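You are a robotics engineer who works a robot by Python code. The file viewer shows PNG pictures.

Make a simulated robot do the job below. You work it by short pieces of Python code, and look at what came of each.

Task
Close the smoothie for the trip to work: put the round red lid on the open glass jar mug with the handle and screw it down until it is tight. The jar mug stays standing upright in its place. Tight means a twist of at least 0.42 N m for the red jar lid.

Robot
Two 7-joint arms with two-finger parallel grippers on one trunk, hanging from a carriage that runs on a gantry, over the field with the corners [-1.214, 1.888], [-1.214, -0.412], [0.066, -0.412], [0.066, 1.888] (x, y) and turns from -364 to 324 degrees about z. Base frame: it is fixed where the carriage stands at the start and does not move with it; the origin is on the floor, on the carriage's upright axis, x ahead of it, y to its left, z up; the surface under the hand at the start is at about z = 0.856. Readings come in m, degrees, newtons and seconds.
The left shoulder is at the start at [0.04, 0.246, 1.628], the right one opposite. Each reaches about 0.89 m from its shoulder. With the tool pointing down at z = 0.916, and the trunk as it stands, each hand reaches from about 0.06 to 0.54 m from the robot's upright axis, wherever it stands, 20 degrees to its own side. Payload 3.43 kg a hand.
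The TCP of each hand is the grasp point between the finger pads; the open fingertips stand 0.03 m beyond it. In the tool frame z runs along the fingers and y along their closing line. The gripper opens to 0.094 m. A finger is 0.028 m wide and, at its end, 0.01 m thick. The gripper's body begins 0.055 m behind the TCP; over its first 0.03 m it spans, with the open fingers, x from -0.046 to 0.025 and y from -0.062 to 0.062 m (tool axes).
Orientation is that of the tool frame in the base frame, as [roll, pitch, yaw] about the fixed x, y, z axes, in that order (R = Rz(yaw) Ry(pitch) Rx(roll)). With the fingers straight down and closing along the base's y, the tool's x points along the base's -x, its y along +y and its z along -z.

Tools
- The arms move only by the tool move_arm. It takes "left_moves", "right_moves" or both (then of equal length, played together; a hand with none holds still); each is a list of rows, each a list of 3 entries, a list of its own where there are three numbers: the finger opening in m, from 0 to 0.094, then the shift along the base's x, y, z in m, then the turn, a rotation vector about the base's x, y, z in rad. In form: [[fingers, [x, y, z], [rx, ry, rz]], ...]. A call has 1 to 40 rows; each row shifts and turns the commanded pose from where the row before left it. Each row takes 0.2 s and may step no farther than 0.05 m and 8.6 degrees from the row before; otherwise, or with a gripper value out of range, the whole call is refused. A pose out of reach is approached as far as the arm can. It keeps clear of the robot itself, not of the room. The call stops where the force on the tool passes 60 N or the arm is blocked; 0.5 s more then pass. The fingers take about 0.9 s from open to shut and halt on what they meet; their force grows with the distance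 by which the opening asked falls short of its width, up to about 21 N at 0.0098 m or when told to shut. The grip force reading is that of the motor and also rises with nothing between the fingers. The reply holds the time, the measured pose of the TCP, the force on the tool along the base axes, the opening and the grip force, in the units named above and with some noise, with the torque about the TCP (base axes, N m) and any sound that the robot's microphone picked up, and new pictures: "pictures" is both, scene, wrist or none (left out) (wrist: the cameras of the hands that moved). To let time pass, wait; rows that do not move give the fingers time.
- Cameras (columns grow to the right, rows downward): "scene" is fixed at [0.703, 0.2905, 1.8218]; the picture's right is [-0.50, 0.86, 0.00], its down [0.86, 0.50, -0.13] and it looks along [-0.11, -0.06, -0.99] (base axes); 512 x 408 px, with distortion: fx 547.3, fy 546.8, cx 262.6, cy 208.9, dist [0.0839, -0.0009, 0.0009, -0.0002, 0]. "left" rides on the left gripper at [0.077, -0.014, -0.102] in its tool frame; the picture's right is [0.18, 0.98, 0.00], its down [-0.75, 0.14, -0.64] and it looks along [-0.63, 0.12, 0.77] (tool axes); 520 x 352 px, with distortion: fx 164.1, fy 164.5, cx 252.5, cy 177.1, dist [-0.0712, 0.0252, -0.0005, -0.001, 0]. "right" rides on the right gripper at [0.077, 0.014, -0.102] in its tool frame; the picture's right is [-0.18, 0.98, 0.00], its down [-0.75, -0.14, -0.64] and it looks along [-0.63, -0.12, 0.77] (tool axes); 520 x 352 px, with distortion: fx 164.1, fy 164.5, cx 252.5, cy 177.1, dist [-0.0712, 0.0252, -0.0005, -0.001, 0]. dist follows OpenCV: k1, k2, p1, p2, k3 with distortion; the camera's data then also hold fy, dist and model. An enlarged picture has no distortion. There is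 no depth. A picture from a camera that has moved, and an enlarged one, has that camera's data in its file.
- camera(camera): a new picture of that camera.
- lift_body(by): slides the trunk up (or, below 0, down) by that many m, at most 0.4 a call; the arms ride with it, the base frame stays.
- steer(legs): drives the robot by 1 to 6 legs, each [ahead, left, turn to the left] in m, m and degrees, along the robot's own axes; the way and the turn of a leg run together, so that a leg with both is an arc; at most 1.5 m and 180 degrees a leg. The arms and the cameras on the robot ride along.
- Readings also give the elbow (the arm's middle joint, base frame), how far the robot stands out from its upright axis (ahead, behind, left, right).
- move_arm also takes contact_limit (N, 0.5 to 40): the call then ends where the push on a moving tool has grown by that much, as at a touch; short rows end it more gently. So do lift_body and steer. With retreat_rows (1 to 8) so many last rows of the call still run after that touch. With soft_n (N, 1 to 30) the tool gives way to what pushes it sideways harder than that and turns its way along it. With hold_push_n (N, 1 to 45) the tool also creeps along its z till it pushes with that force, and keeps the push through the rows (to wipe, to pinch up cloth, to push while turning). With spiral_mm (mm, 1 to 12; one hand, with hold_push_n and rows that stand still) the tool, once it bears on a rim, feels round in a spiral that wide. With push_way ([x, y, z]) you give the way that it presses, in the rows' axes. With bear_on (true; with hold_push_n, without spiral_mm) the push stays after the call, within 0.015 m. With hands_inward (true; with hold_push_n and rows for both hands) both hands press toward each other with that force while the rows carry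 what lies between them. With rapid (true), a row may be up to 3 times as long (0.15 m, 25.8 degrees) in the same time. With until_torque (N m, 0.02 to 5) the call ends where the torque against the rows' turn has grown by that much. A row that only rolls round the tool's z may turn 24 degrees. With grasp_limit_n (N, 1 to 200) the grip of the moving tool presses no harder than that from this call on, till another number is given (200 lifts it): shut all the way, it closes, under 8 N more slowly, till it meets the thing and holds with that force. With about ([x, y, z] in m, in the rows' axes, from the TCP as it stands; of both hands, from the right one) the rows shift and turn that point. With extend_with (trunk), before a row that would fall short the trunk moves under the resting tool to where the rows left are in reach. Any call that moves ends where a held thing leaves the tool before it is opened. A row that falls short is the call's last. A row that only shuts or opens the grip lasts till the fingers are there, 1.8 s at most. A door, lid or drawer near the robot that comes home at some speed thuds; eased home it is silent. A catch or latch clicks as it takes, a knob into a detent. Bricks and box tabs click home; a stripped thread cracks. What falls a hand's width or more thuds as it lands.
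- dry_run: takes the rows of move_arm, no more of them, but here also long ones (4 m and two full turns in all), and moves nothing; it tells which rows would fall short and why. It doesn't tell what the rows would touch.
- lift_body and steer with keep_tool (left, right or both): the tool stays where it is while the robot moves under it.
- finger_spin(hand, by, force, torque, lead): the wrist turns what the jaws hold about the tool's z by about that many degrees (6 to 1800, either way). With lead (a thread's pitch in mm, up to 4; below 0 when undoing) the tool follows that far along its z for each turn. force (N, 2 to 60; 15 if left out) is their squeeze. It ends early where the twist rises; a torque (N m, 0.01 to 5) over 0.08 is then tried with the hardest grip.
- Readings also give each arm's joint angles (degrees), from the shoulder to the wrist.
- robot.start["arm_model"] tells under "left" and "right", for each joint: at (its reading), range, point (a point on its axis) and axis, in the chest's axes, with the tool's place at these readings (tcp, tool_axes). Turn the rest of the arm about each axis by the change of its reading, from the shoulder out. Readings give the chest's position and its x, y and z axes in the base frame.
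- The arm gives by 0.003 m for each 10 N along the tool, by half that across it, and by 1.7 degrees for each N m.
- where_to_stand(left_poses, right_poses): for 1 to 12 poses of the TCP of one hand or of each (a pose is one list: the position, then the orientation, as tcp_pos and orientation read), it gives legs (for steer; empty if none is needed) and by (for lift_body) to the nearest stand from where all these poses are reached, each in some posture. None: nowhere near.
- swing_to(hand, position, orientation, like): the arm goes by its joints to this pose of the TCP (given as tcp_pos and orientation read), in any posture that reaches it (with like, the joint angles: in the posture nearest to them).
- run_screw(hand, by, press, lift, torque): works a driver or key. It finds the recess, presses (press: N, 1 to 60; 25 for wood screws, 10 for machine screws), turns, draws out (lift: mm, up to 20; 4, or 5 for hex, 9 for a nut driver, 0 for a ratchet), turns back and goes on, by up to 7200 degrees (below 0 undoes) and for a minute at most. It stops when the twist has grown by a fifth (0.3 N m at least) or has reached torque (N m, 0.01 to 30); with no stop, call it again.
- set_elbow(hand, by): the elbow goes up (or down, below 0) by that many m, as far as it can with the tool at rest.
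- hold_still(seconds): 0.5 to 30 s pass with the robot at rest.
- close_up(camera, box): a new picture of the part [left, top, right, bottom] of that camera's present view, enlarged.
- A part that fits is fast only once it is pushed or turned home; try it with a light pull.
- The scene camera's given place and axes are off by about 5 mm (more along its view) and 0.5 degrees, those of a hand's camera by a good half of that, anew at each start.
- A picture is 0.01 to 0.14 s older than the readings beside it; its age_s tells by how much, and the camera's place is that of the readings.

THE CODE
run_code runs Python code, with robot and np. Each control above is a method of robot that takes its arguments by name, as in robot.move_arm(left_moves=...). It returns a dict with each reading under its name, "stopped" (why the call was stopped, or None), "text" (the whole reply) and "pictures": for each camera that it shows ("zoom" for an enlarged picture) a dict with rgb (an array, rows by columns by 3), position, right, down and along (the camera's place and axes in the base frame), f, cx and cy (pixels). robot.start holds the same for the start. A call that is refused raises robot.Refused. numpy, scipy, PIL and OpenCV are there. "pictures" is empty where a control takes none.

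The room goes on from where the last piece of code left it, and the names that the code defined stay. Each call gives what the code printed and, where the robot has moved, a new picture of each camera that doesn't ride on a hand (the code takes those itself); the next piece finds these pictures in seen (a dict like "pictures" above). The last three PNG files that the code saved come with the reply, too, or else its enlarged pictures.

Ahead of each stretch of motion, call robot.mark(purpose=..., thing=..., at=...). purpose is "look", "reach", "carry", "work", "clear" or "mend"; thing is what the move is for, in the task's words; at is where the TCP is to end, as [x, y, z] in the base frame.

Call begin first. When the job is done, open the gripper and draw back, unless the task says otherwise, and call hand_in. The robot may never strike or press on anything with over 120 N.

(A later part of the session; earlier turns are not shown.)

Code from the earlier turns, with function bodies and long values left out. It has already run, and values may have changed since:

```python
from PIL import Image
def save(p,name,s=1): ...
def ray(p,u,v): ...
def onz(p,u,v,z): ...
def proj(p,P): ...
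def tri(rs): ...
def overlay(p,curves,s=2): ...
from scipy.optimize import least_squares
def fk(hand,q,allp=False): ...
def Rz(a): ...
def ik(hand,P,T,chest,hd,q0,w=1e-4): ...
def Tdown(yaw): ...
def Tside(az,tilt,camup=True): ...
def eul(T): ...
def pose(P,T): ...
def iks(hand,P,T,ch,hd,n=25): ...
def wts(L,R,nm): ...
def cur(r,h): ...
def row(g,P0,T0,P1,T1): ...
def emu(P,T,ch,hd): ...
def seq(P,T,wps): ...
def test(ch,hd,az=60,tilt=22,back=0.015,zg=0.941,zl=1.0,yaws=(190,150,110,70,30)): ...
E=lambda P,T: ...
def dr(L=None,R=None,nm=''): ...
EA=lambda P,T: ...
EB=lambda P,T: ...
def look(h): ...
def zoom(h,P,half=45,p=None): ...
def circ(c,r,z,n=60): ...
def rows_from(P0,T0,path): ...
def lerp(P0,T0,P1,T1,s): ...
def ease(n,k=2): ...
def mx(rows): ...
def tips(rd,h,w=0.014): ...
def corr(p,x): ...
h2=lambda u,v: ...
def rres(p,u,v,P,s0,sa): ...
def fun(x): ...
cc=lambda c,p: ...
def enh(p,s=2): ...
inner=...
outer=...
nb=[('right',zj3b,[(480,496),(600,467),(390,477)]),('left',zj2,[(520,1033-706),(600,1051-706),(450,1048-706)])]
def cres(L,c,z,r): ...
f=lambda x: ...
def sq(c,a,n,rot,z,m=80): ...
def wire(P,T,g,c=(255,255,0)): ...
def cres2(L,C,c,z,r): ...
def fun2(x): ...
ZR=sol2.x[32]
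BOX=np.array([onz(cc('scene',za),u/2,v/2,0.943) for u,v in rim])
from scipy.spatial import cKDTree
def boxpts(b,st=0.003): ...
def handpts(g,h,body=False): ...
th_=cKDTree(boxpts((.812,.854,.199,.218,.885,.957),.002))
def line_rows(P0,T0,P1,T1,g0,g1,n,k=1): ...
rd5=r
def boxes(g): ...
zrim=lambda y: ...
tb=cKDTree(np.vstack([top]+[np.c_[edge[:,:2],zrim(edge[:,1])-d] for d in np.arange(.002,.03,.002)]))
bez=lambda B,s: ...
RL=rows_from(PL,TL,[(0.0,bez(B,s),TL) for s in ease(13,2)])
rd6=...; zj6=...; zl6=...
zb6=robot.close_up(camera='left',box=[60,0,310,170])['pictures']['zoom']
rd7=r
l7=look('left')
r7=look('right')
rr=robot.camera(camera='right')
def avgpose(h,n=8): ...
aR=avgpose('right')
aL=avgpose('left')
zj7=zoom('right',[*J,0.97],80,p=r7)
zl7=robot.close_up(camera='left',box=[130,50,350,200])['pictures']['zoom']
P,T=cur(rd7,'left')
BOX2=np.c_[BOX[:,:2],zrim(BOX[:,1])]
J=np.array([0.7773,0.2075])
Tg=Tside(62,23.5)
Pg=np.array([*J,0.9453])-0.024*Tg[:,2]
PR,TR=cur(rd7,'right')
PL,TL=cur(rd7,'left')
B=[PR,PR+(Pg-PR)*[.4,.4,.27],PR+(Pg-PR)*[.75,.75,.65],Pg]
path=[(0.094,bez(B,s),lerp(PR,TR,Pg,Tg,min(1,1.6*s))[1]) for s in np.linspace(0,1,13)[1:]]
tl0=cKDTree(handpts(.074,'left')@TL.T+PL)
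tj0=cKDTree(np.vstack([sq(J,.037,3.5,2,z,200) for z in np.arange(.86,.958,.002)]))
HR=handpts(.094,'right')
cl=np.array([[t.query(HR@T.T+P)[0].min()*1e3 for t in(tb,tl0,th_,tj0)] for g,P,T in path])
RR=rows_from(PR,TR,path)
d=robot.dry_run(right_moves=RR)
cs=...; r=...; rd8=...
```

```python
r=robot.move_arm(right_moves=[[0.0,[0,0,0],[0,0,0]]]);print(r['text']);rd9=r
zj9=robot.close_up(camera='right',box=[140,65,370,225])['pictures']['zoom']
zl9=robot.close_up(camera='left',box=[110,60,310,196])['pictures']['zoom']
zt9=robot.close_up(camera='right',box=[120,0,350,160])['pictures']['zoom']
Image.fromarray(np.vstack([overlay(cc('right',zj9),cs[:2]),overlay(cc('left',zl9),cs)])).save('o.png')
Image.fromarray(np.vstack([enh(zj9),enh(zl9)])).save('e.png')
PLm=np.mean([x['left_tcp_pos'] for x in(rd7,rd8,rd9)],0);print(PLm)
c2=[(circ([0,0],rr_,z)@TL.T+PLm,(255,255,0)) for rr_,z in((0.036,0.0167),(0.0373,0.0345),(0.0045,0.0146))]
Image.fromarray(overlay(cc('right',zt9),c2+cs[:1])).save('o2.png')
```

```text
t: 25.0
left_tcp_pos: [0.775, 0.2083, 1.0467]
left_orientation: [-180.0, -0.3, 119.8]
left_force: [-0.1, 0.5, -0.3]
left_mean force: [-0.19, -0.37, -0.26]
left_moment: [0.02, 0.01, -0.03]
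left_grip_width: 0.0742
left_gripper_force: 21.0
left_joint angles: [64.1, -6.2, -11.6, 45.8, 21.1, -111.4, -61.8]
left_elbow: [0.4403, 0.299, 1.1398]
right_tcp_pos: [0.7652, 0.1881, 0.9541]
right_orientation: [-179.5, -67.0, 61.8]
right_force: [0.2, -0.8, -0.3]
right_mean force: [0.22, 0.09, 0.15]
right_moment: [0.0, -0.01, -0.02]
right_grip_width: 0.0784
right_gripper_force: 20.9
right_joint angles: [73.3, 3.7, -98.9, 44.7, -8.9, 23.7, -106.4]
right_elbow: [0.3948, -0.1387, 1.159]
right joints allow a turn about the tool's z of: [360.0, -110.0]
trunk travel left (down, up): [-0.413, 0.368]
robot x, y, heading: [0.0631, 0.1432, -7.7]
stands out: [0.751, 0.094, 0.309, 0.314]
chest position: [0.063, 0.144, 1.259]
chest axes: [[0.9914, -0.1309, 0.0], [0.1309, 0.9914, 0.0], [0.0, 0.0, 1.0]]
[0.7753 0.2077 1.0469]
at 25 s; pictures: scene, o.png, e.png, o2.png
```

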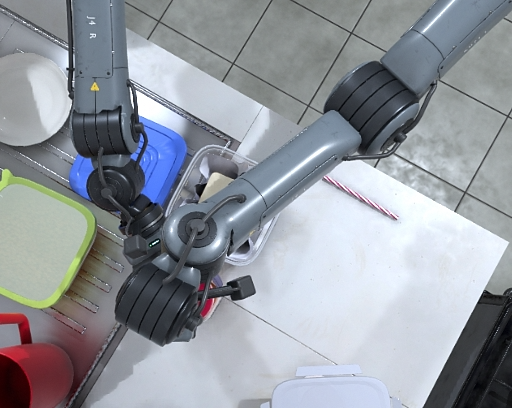

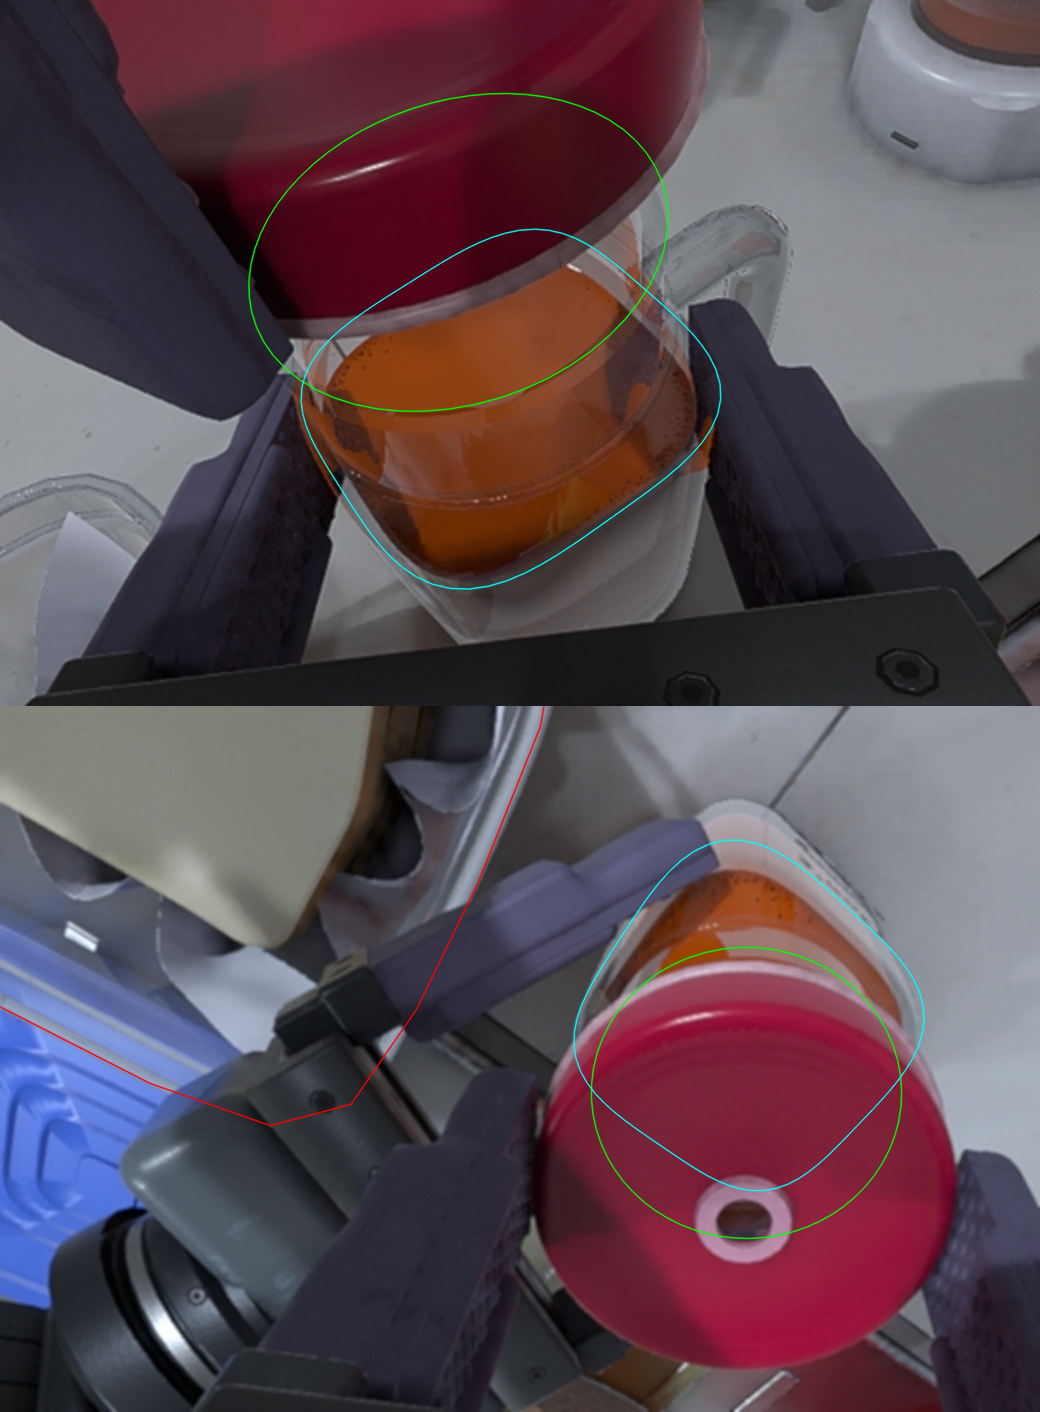

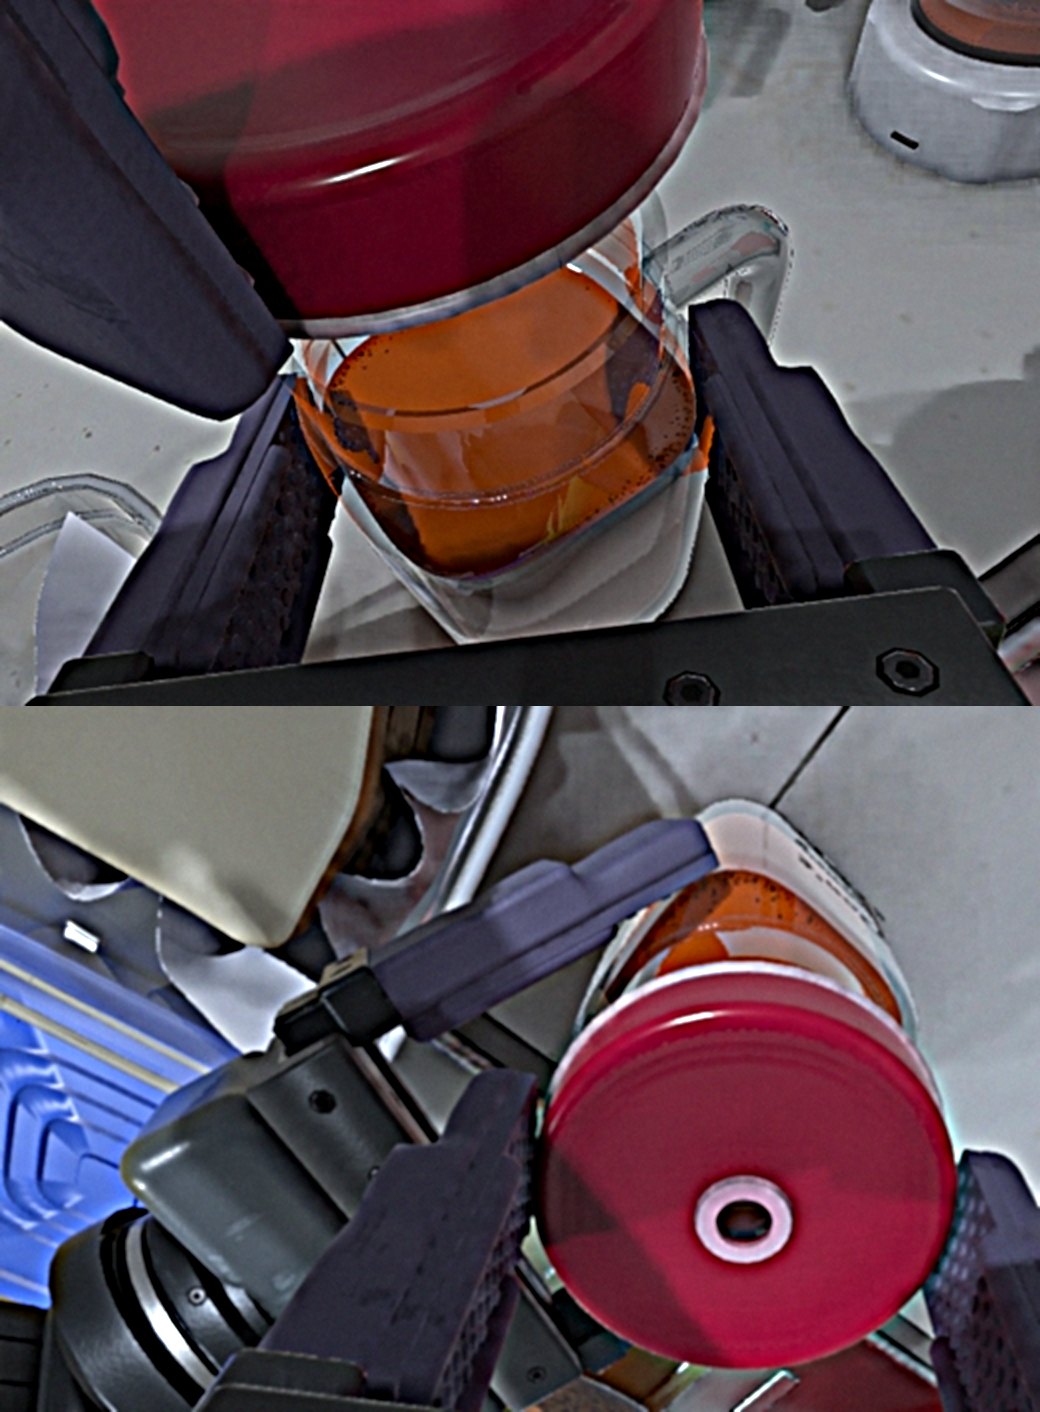

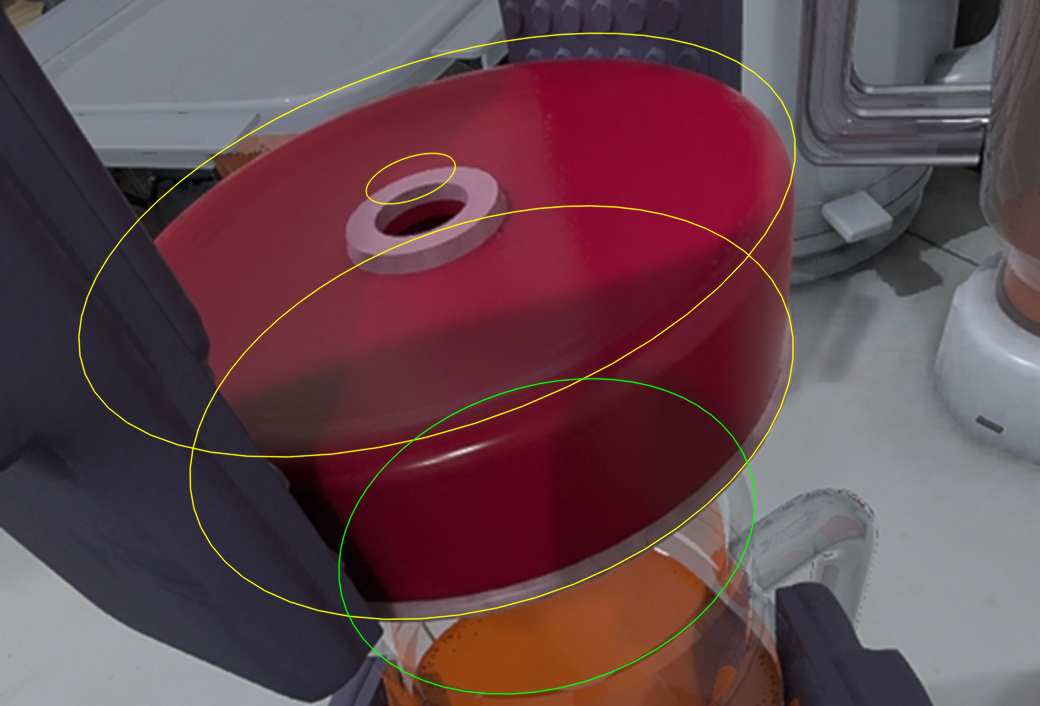

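```python
rs=[ray(cc('right',zt9),*h2(422,210)),ray(cc('left',zl9),*h2(744,1220-706)),ray(cc('right',r7),*h2(464,806.5-704)),ray(cc('left',zl7),*h2(578,1221-706))]
print(tri(rs[:2]),tri(rs[2:]),tri(rs))
print(tri([ray(cc('right',zj6),*h2(480,251)),ray(cc('left',zl6),*h2(510,1098-706))]),rd6['left_tcp_pos'])
outer2=[('right',zj9,[(420,417),(480,408),(540,386),(600,346),(360,410),(668,215)]),('right',zj7,[(450,421),(520,411),(600,379),(650,339),(694,245)])]
outer3=outer+outer2
f=lambda x:np.array(cres(inner,x[:2],x[2],x[3])+cres(outer3,x[:2],x[2],x[4])+cres(nb,x[:2],x[5],x[4]))*1000
s=least_squares(f,[*J,0.99,0.03,0.033,0.97],x_scale=.001);print(s.x,np.round(s.fun,1))
bead=[('right',zt9,[(400,618),(480,612),(560,592),(640,556),(720,496),(770,420),(791,330)]),('right',zj7,[(420,303),(500,291),(580,262),(660,207),(700,155),(717,95)]),('left',zl9,[(744,958-706),(650,985-706),(850,991-706),(900,1033-706)])]
s2=least_squares(lambda x:np.array(cres(bead,x[:2],x[2],x[3]))*1000,[*J,1.013,0.037],x_scale=.001);print(s2.x,np.round(s2.fun,1))
PR,TR=cur(rd9,'right');tr=cKDTree(handpts(.0784,'right')@TR.T+PR)
for z in (1.014,1.010,1.007):
    print(z,[round(tr.query(handpts(.0742,'left')@Tdown(y).T+[*J,z])[0].min()*1e3,1) for y in range(135,-46,-15)])
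    print(z,[round(tr.query(handpts(.084,'left')@Tdown(y).T+[*J,z])[0].min()*1e3,1) for y in range(135,-46,-15)])
```

```text
(array([0.7764, 0.2073, 1.0303]), [np.float64(0.0011928430819403695), np.float64(0.0011928430819405122)]) (array([0.7767, 0.2085, 1.0299]), [np.float64(0.0004786711617081766), np.float64(0.0004786711617081231)]) (array([0.7765, 0.2079, 1.0301]), [np.float64(0.0012006204853414874), np.float64(0.0013499243745211421), np.float64(0.0005055001442734307), np.float64(0.0007839695708075053)])
(array([0.7753, 0.2075, 1.0312]), [np.float64(3.512743767351898e-05), np.float64(3.512743767364684e-05)]) [0.7754, 0.206, 1.0468]
[0.777  0.2077 0.9891 0.0288 0.0323 0.9697] [ 0.8  0.3 -0.9 -0.2  0.4  1.3 -1.  -0.  -0.4  0.6  0.2  0.6 -0.8  0.3
 -0.3 -1.1 -0.   0.5  0.1 -0.3  1.2 -0.1  0.1 -1.1 -0.7 -0.1 -1.5  0.4
  0.3  0.2  0.   0.1  0.   0.3  0.2  0.2 -0.1  0.3 -0.4 -0.8  0.8  0.
  0.4  0.1]
[0.7766 0.2069 1.0114 0.036 ] [ 0.6  0.4  0.3  0.2 -0.2 -1.  -0.2 -0.7 -0.2  0.2  0.2  0.1  0.5  0.3
 -0.7 -0.   0.2]
1.014 [np.float64(15.4), np.float64(11.2), np.float64(12.3), np.float64(11.4), np.float64(13.3), np.float64(16.7), np.float64(12.3), np.float64(10.5), np.float64(11.3), np.float64(10.2), np.float64(15.3), np.float64(16.7), np.float64(15.4)]
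1.014 [np.float64(10.9), np.float64(8.9), np.float64(9.7), np.float64(8.8), np.float64(12.9), np.float64(16.7), np.float64(11.8), np.float64(7.9), np.float64(8.7), np.float64(8.0), np.float64(10.9), np.float64(12.2), np.float64(10.9)]
1.01 [np.float64(13.4), np.float64(7.9), np.float64(9.0), np.float64(8.5), np.float64(9.7), np.float64(13.0), np.float64(8.7), np.float64(7.5), np.float64(7.8), np.float64(7.0), np.float64(13.3), np.float64(14.6), np.float64(13.4)]
1.01 [np.float64(9.5), np.float64(5.3), np.float64(6.4), np.float64(5.3), np.float64(9.2), np.float64(12.9), np.float64(8.1), np.float64(4.4), np.float64(5.3), np.float64(4.3), np.float64(9.5), np.float64(10.4), np.float64(9.5)]
1.007 [np.float64(12.2), np.float64(5.9), np.float64(6.4), np.float64(6.4), np.float64(6.9), np.float64(10.3), np.float64(5.8), np.float64(5.2), np.float64(5.1), np.float64(4.8), np.float64(12.2), np.float64(13.5), np.float64(12.2)]
1.007 [np.float64(7.8), np.float64(3.0), np.float64(3.9), np.float64(3.1), np.float64(6.5), np.float64(10.2), np.float64(5.5), np.float64(2.1), np.float64(2.9), np.float64(2.4), np.float64(7.9), np.float64(8.9), np.float64(7.8)]
at 25 s; pictures: none, as the robot has not moved
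```

```python
RL=[[0.0,[0.0006,0.0001,-0.005],[0,0,0]],[0.0,[0.0004,0.0001,-0.005],[0,0,0]]]+[[0.0,[0,0,-0.005],[0,0,0]]]*2+[[0.0,[0,0,-0.003],[0,0,0]]]*3+[[0.0,[0,0,-0.002],[0,0,0]]]*6
print(robot.dry_run(left_moves=RL+[[0.0,[0,0,0],[0,0,-np.radians(20)]]]*8)['text'])
robot.mark(purpose='carry',thing='round red lid',at=[0.777,0.2077,1.01])
r=robot.move_arm(left_moves=RL,contact_limit=3);print(r['text']);rd10=r
def state(name='st.png'):
    a=robot.close_up(camera='right',box=[130,40,370,205])['pictures']['zoom']
    b=robot.close_up(camera='left',box=[150,65,350,200])['pictures']['zoom']
    Image.fromarray(np.vstack([overlay(cc('right',a),[(circ(J,0.0045,0.9935),(0,255,0)),(circ(J,0.037,0.975),(0,255,0))]),overlay(cc('left',b),[(circ(J,0.0045,0.9935),(0,255,0))])])).save(name)
    return a,b
J=np.array([0.777,0.2077])
a10,b10=state()
```

```text
every row is in reach
t: 27.1
left_tcp_pos: [0.7771, 0.2072, 1.02]
left_orientation: [-180.0, -0.3, 119.8]
left_force: [-0.2, 0.1, 0.1]
left_moment: [-0.03, -0.03, -0.03]
left_grip_width: 0.0742
left_gripper_force: 20.1
left_joint angles: [62.5, -6.6, -10.8, 44.5, 20.6, -108.4, -61.6]
left_elbow: [0.4377, 0.2955, 1.1344]
right_tcp_pos: [0.7653, 0.1881, 0.9541]
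right_orientation: [-179.5, -67.0, 61.8]
right_force: [0.3, 0.8, -0.6]
right_moment: [0.0, -0.01, -0.03]
right_grip_width: 0.0784
right_gripper_force: 20.9
right_joint angles: [73.3, 3.7, -98.9, 44.7, -8.9, 23.7, -106.4]
right_elbow: [0.3948, -0.1387, 1.159]
left joints allow a turn about the tool's z of: [180.0, -20.0]
trunk travel left (down, up): [-0.414, 0.367]
robot x, y, heading: [0.0631, 0.1432, -7.7]
stands out: [0.752, 0.094, 0.31, 0.314]
chest position: [0.063, 0.1439, 1.2589]
chest axes: [[0.9914, -0.1309, 0.0], [0.1309, 0.9914, 0.0], [0.0, 0.0, 1.0]]
stopped in row 8 (left hand): the force on the tool changed by as much as was asked; the commanded pose now lies on the row's line, as far along as the tool got
at 27 s; pictures: scene, st.png
```

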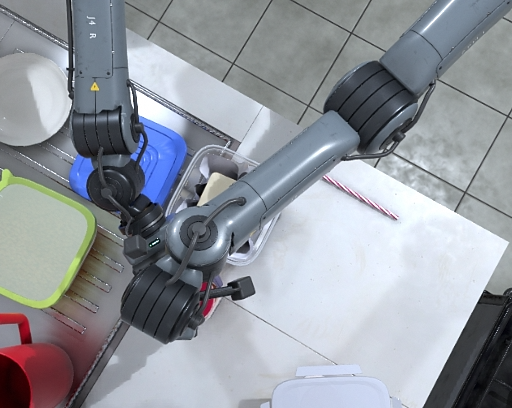

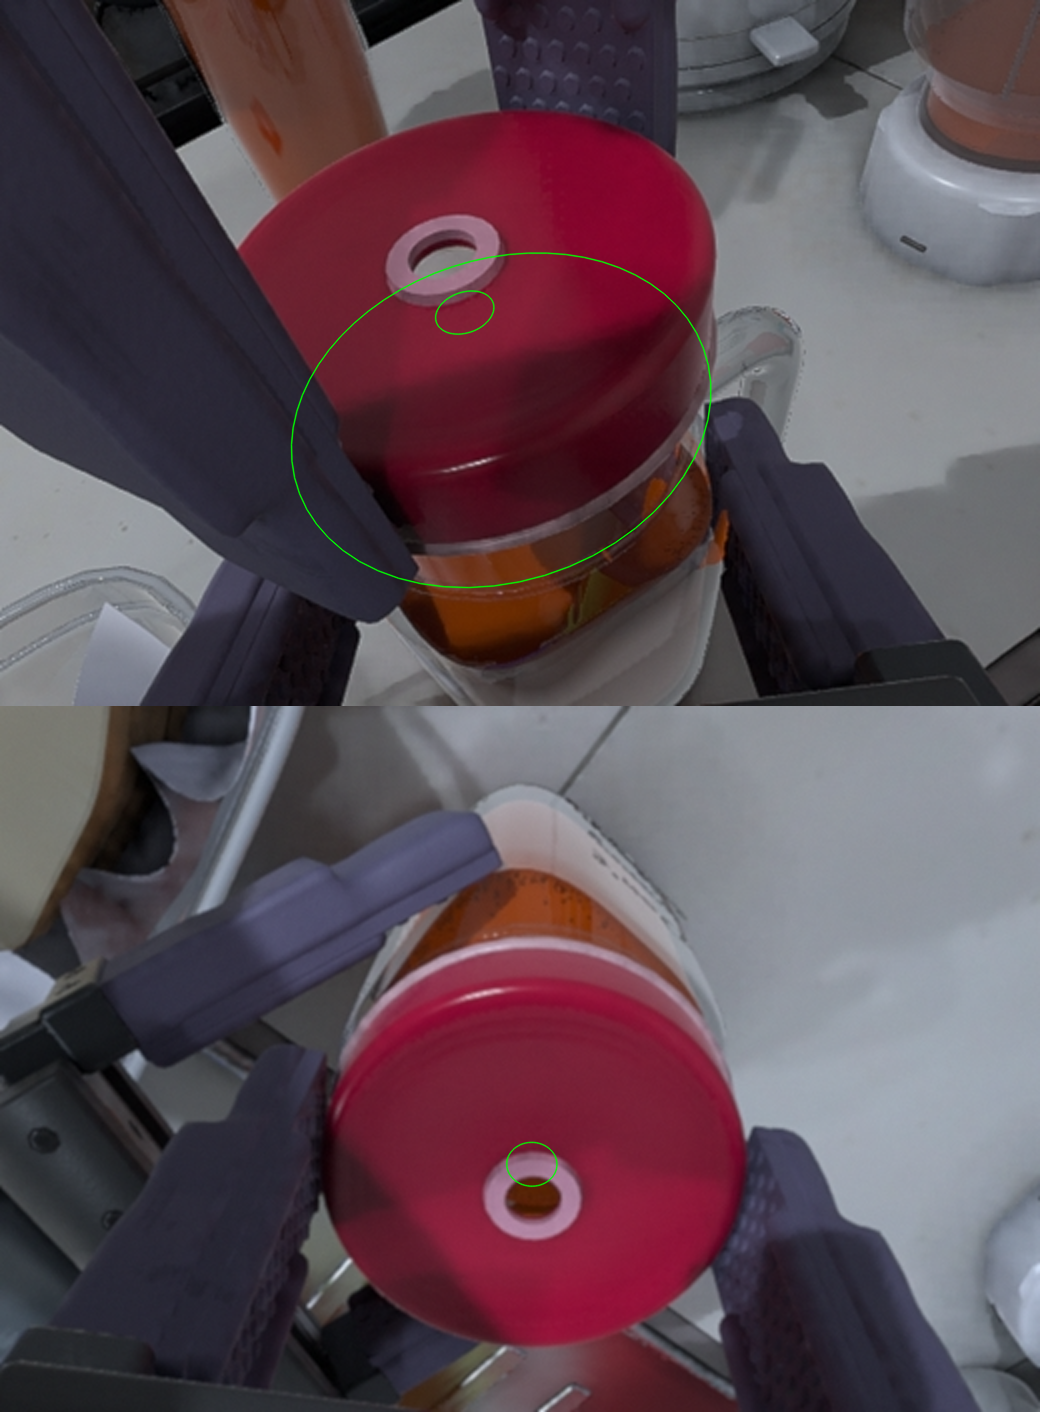

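```python
def turn_rows(g,degs):return [[g,[0,0,0],[0,0,float(-np.radians(d))]] for d in degs]
def brief(r):
    for k in r['text'].split('\n'):
        if not any(k.startswith(s) for s in('left_elbow','right_elbow','chest','stands','robot x','trunk','right_joint')):print(k)
robot.mark(purpose='work',thing='round red lid',at=[0.777,0.2075,1.018])
r=robot.move_arm(left_moves=turn_rows(0.0,[0,5,10]+[15]*9+[10]),hold_push_n=4,until_torque=0.45);brief(r);rd11=r
a11,b11=state()
```

```text
t: 30.0
left_tcp_pos: [0.7762, 0.207, 1.0074]
left_orientation: [179.8, -0.1, -40.5]
left_force: [-4.0, 0.3, 3.8]
left_moment: [0.08, 0.03, 0.03]
left_grip_width: 0.0742
left_gripper_force: 20.9
left_joint angles: [69.8, -4.8, 9.1, 28.2, -52.9, -102.5, -159.3]
right_tcp_pos: [0.7655, 0.1881, 0.9542]
right_orientation: [-179.3, -67.0, 61.3]
right_force: [1.5, -0.6, 0.0]
right_moment: [0.02, 0.1, -0.14]
right_grip_width: 0.0784
right_gripper_force: 21.0
left joints allow a turn about the tool's z of: [20.0, -180.0]
at 30 s; pictures: scene, st.png
```

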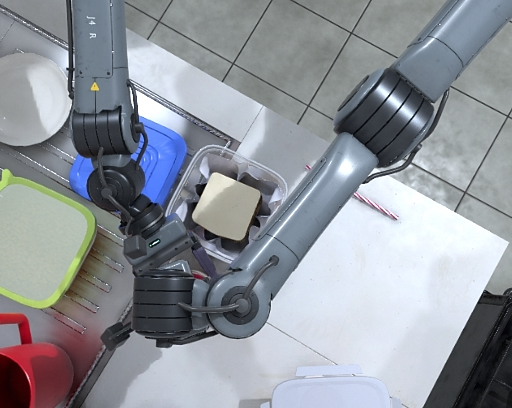

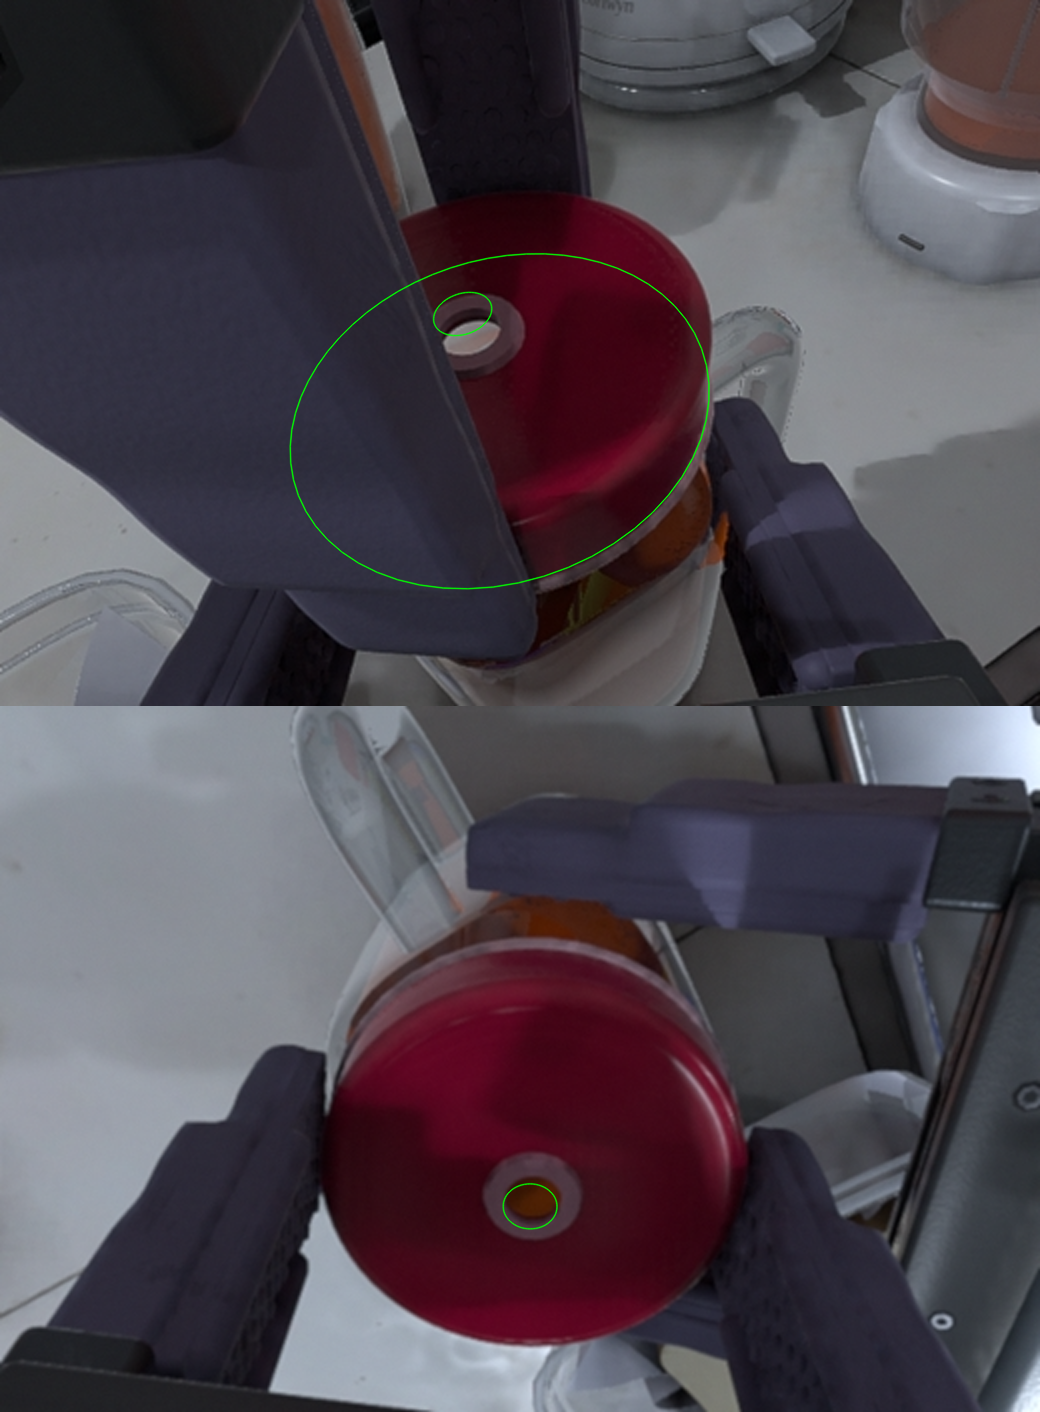

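```python
def regrip(back,dxy=(0,0),up=0.005,dz=0.001,g=0.085):
    n=int(np.ceil((back-16)/23.));st_=(back-16)/n
    rows=[[g,[0,0,0],[0,0,0]],[g,[dxy[0],dxy[1],up],[0,0,float(np.radians(8))]]]+turn_rows(g,[-st_]*n)+[[g,[0,0,dz-up],[0,0,float(np.radians(8))]]]
    return rows
RL=regrip(158,dxy=(-0.0006,0.0),up=0.006,dz=0.002)
d=robot.dry_run(left_moves=RL);print(d['text'])
if d['text'].startswith('every'):
    robot.mark(purpose='work',thing='round red lid',at=[0.7763,0.207,1.0085])
    r=robot.move_arm(left_moves=RL);brief(r);rd12=r
    a12,b12=state()
```

```text
every row is in reach
t: 32.9
left_tcp_pos: [0.7766, 0.2058, 1.0082]
left_orientation: [-179.9, -0.2, 117.8]
left_force: [-0.5, 0.3, 0.3]
left_moment: [0.02, 0.02, 0.0]
left_grip_width: 0.0852
left_gripper_force: 0.1
left_joint angles: [60.4, -6.8, -4.3, 46.5, 1.4, -107.2, -47.9]
right_tcp_pos: [0.7653, 0.188, 0.954]
right_orientation: [-179.6, -67.1, 61.8]
right_force: [0.9, 0.1, 0.8]
right_moment: [0.03, -0.02, 0.06]
right_grip_width: 0.0784
right_gripper_force: 20.7
left joints allow a turn about the tool's z of: [170.0, -10.0]
at 33 s; pictures: scene, st.png
```

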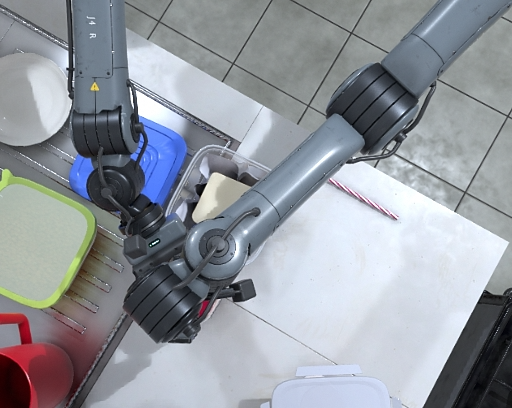

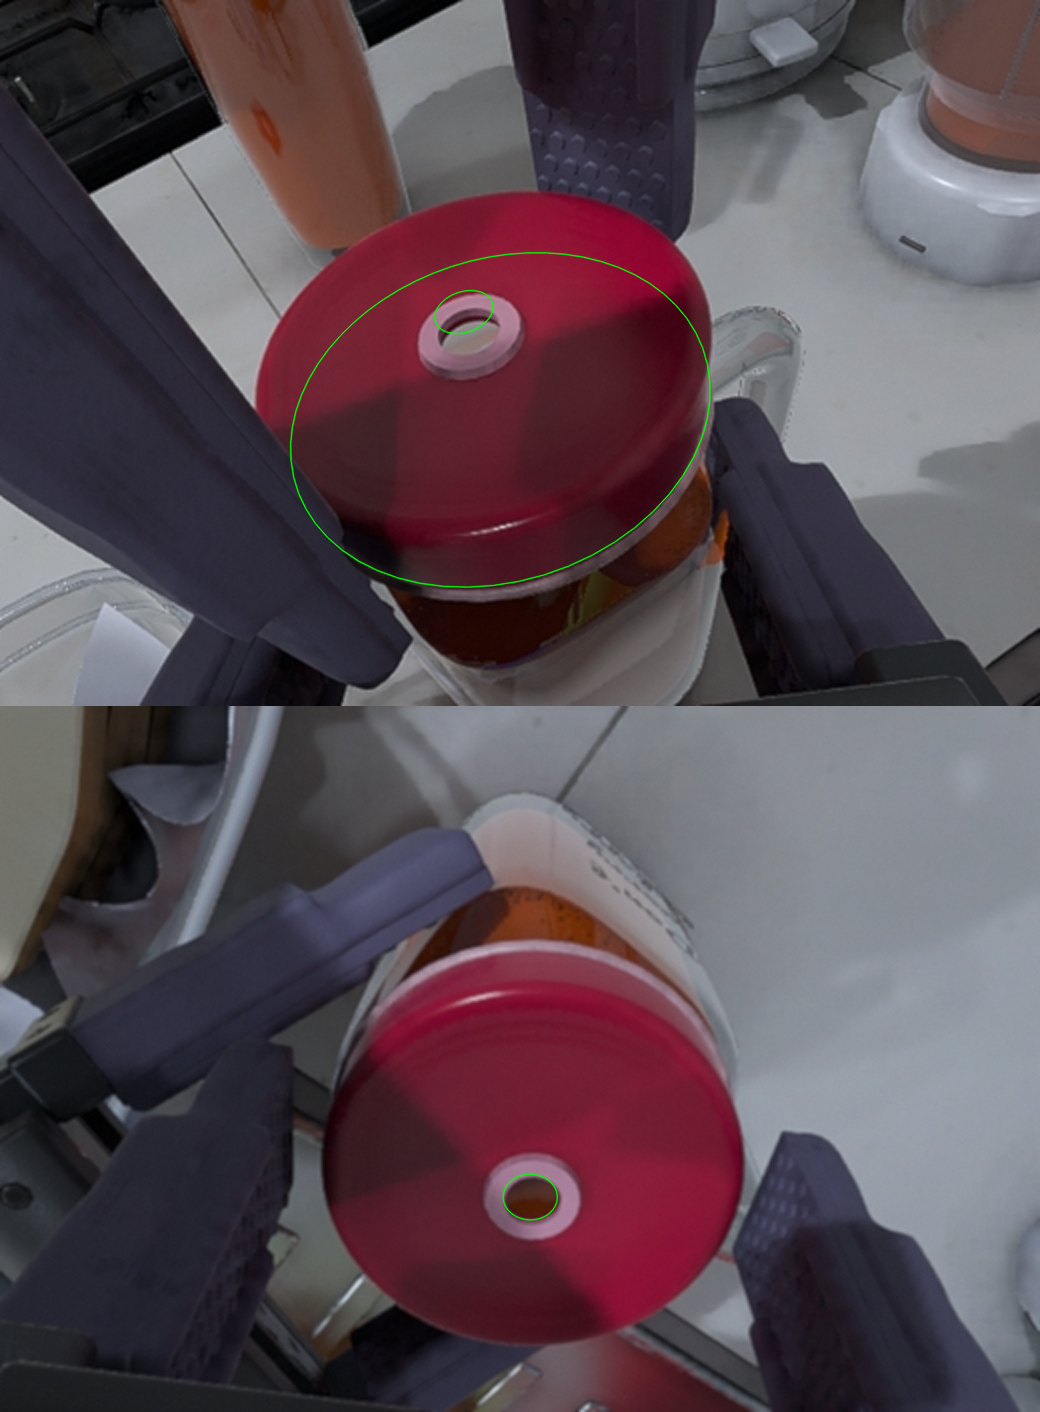

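```python
robot.mark(purpose='work',thing='round red lid',at=[0.7765,0.2065,1.007])
r=robot.move_arm(left_moves=turn_rows(0.0,[0,5]+[8]*19),hold_push_n=3,until_torque=0.2);brief(r);rd13=r
a13,b13=state()
```

```text
t: 36.7
left_tcp_pos: [0.7765, 0.207, 1.007]
left_orientation: [-179.8, -0.1, 49.7]
left_force: [-0.1, 0.4, 0.8]
left_moment: [-0.06, -0.01, -0.25]
left_grip_width: 0.0727
left_gripper_force: 18.7
left_joint angles: [63.0, -6.9, 5.7, 41.3, -30.8, -106.6, -89.4]
right_tcp_pos: [0.7652, 0.1879, 0.954]
right_orientation: [-179.6, -67.0, 62.0]
right_force: [0.8, -0.8, 0.8]
right_moment: [0.01, -0.02, 0.22]
right_grip_width: 0.0784
right_gripper_force: 20.3
left joints allow a turn about the tool's z of: [110.0, -80.0]
stopped in row 12 (left hand): the torque grew by the amount asked; the commanded pose is now the measured one
at 37 s; pictures: scene, st.png
```

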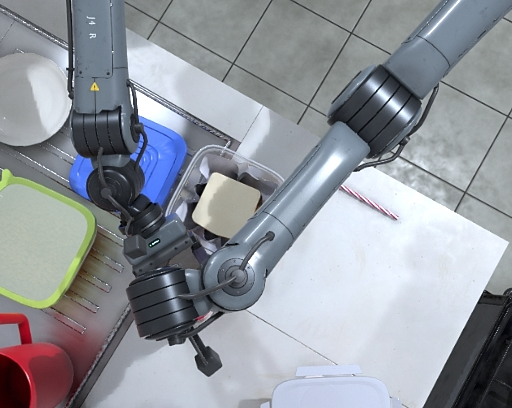

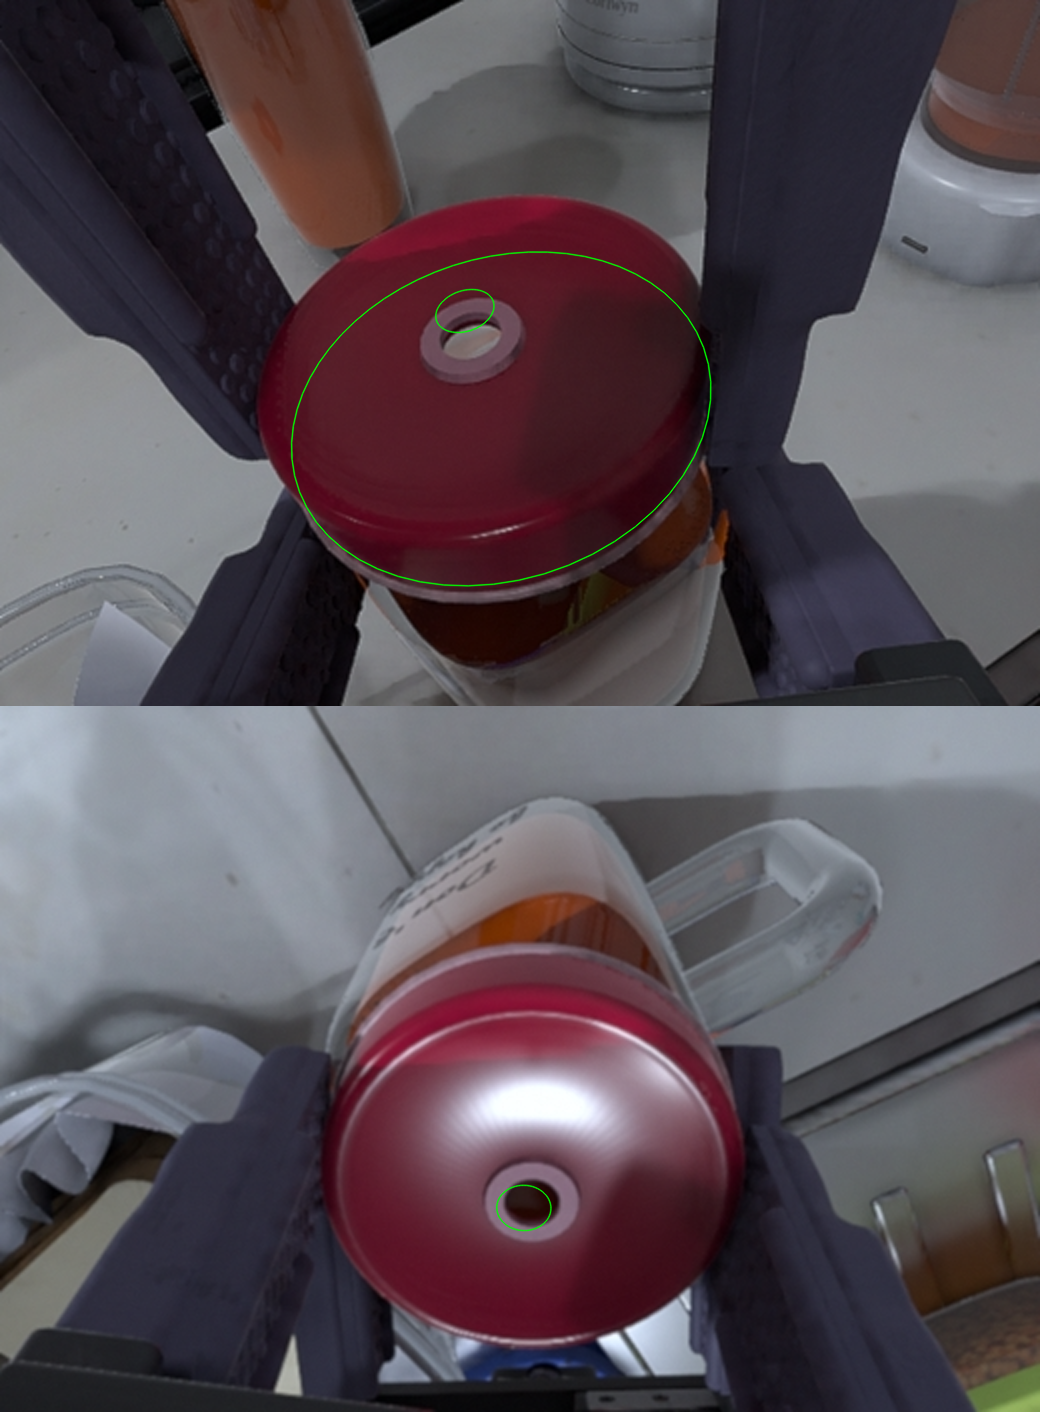

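```python
robot.mark(purpose='work',thing='round red lid',at=[0.7765,0.207,1.007])
r=robot.move_arm(left_moves=turn_rows(0.0,[2]*5),until_torque=0.85);brief(r);rd14=r
a14,b14=state()
```

```text
t: 38.6
left_tcp_pos: [0.7768, 0.2073, 1.0069]
left_orientation: [-180.0, -0.1, 41.4]
left_force: [0.8, 0.6, 0.3]
left_moment: [0.02, 0.02, 0.63]
left_grip_width: 0.0724
left_gripper_force: 19.4
left_joint angles: [63.8, -6.7, 6.7, 39.8, -34.4, -106.2, -94.5]
right_tcp_pos: [0.765, 0.1885, 0.9541]
right_orientation: [-179.7, -66.9, 60.7]
right_force: [-3.0, 0.5, 1.0]
right_moment: [-0.01, 0.0, -0.55]
right_grip_width: 0.0784
right_gripper_force: 21.2
left joints allow a turn about the tool's z of: [100.0, -90.0]
at 39 s; pictures: scene, st.png
```

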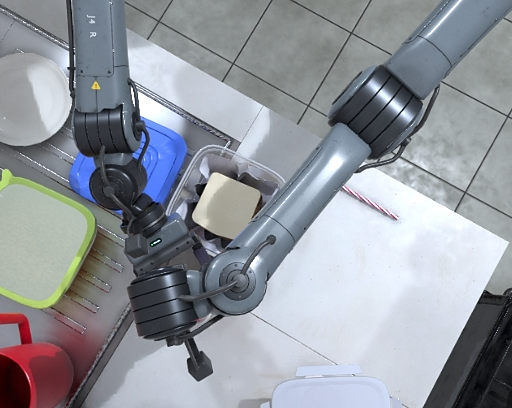

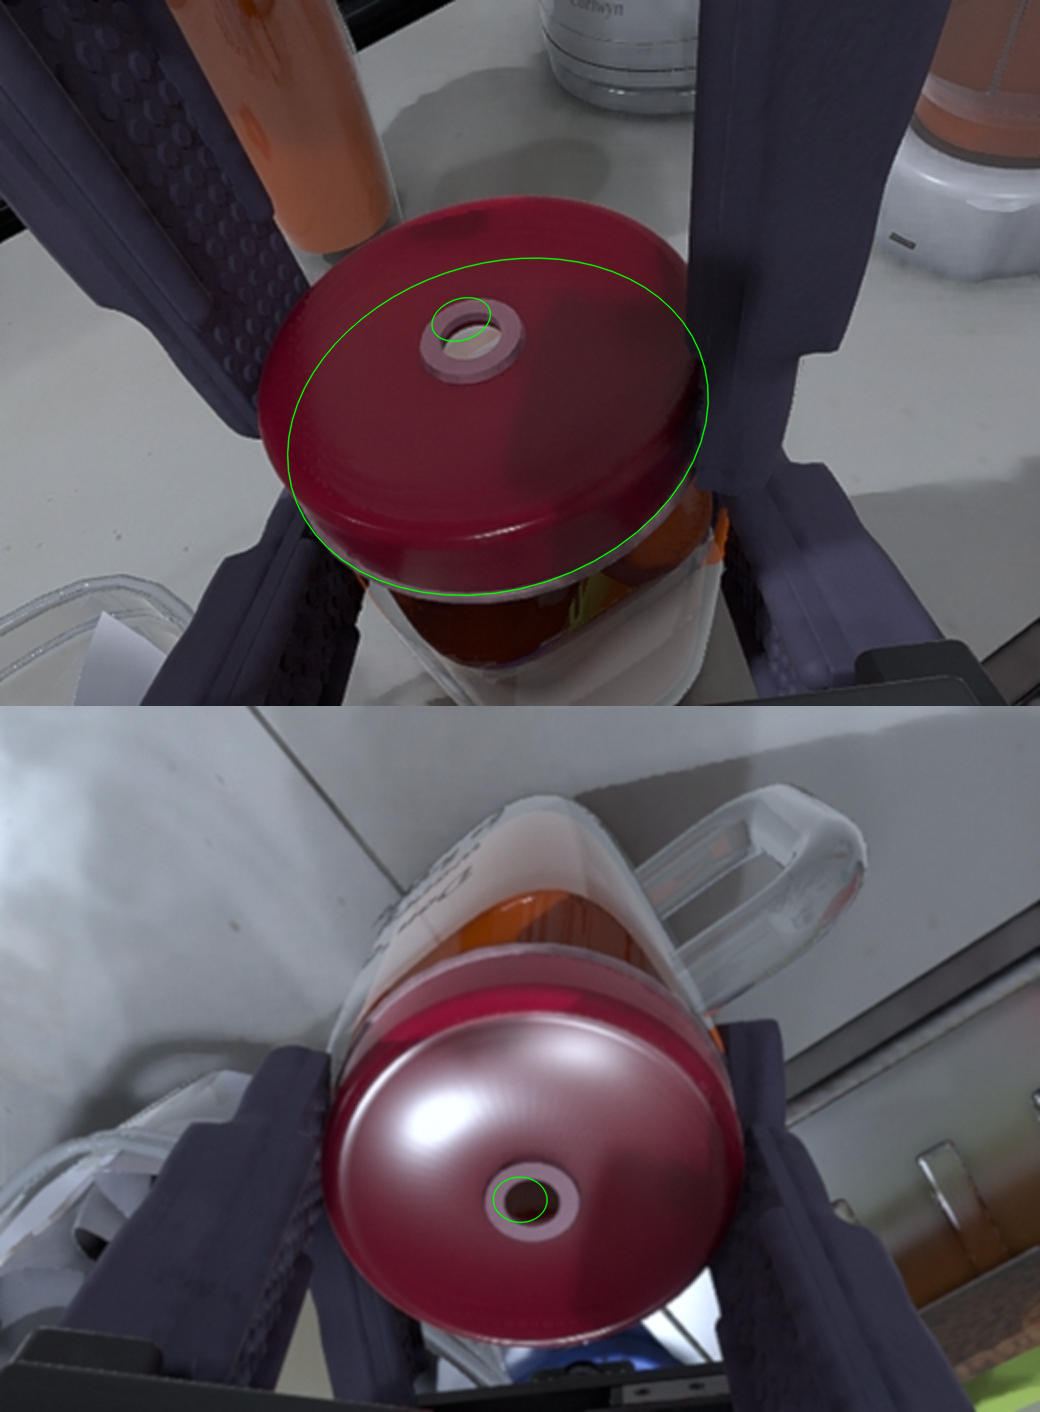

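```python
PL,TL=cur(rd14,'left');PR,TR=cur(rd14,'right')
print('hand gap',cKDTree(handpts(.0784,'right')@TR.T+PR).query(handpts(.0724,'left')@TL.T+PL)[0].min())
robot.mark(purpose='work',thing='round red lid',at=[0.7768,0.2073,1.008])
r=robot.move_arm(left_moves=[[0.0,[0,0,0.0016],[0,0,0]],[0.0,[0,0,0],[0,0,0]],[0.0,[0,0,0],[0,0,0]]]);brief(r);rd15=r
a15,b15=state()
```

```text
hand gap 0.005064648886557411
t: 39.3
left_tcp_pos: [0.7767, 0.2073, 1.0069]
left_orientation: [-179.9, -0.1, 41.4]
left_force: [3.2, -0.6, -0.4]
left_mean force: [3.1, -0.43, 0.36]
left_moment: [0.0, -0.04, 0.59]
left_grip_width: 0.0724
left_gripper_force: 19.6
left_joint angles: [63.9, -6.7, 6.7, 39.8, -34.5, -106.2, -94.6]
right_tcp_pos: [0.765, 0.1885, 0.9541]
right_orientation: [-179.7, -66.9, 60.7]
right_force: [-3.6, -0.1, 1.9]
right_mean force: [-2.83, 0.58, 1.2]
right_moment: [0.01, -0.03, -0.49]
right_grip_width: 0.0784
right_gripper_force: 21.0
left joints allow a turn about the tool's z of: [100.0, -90.0]
at 39 s; pictures: scene, st.png
```

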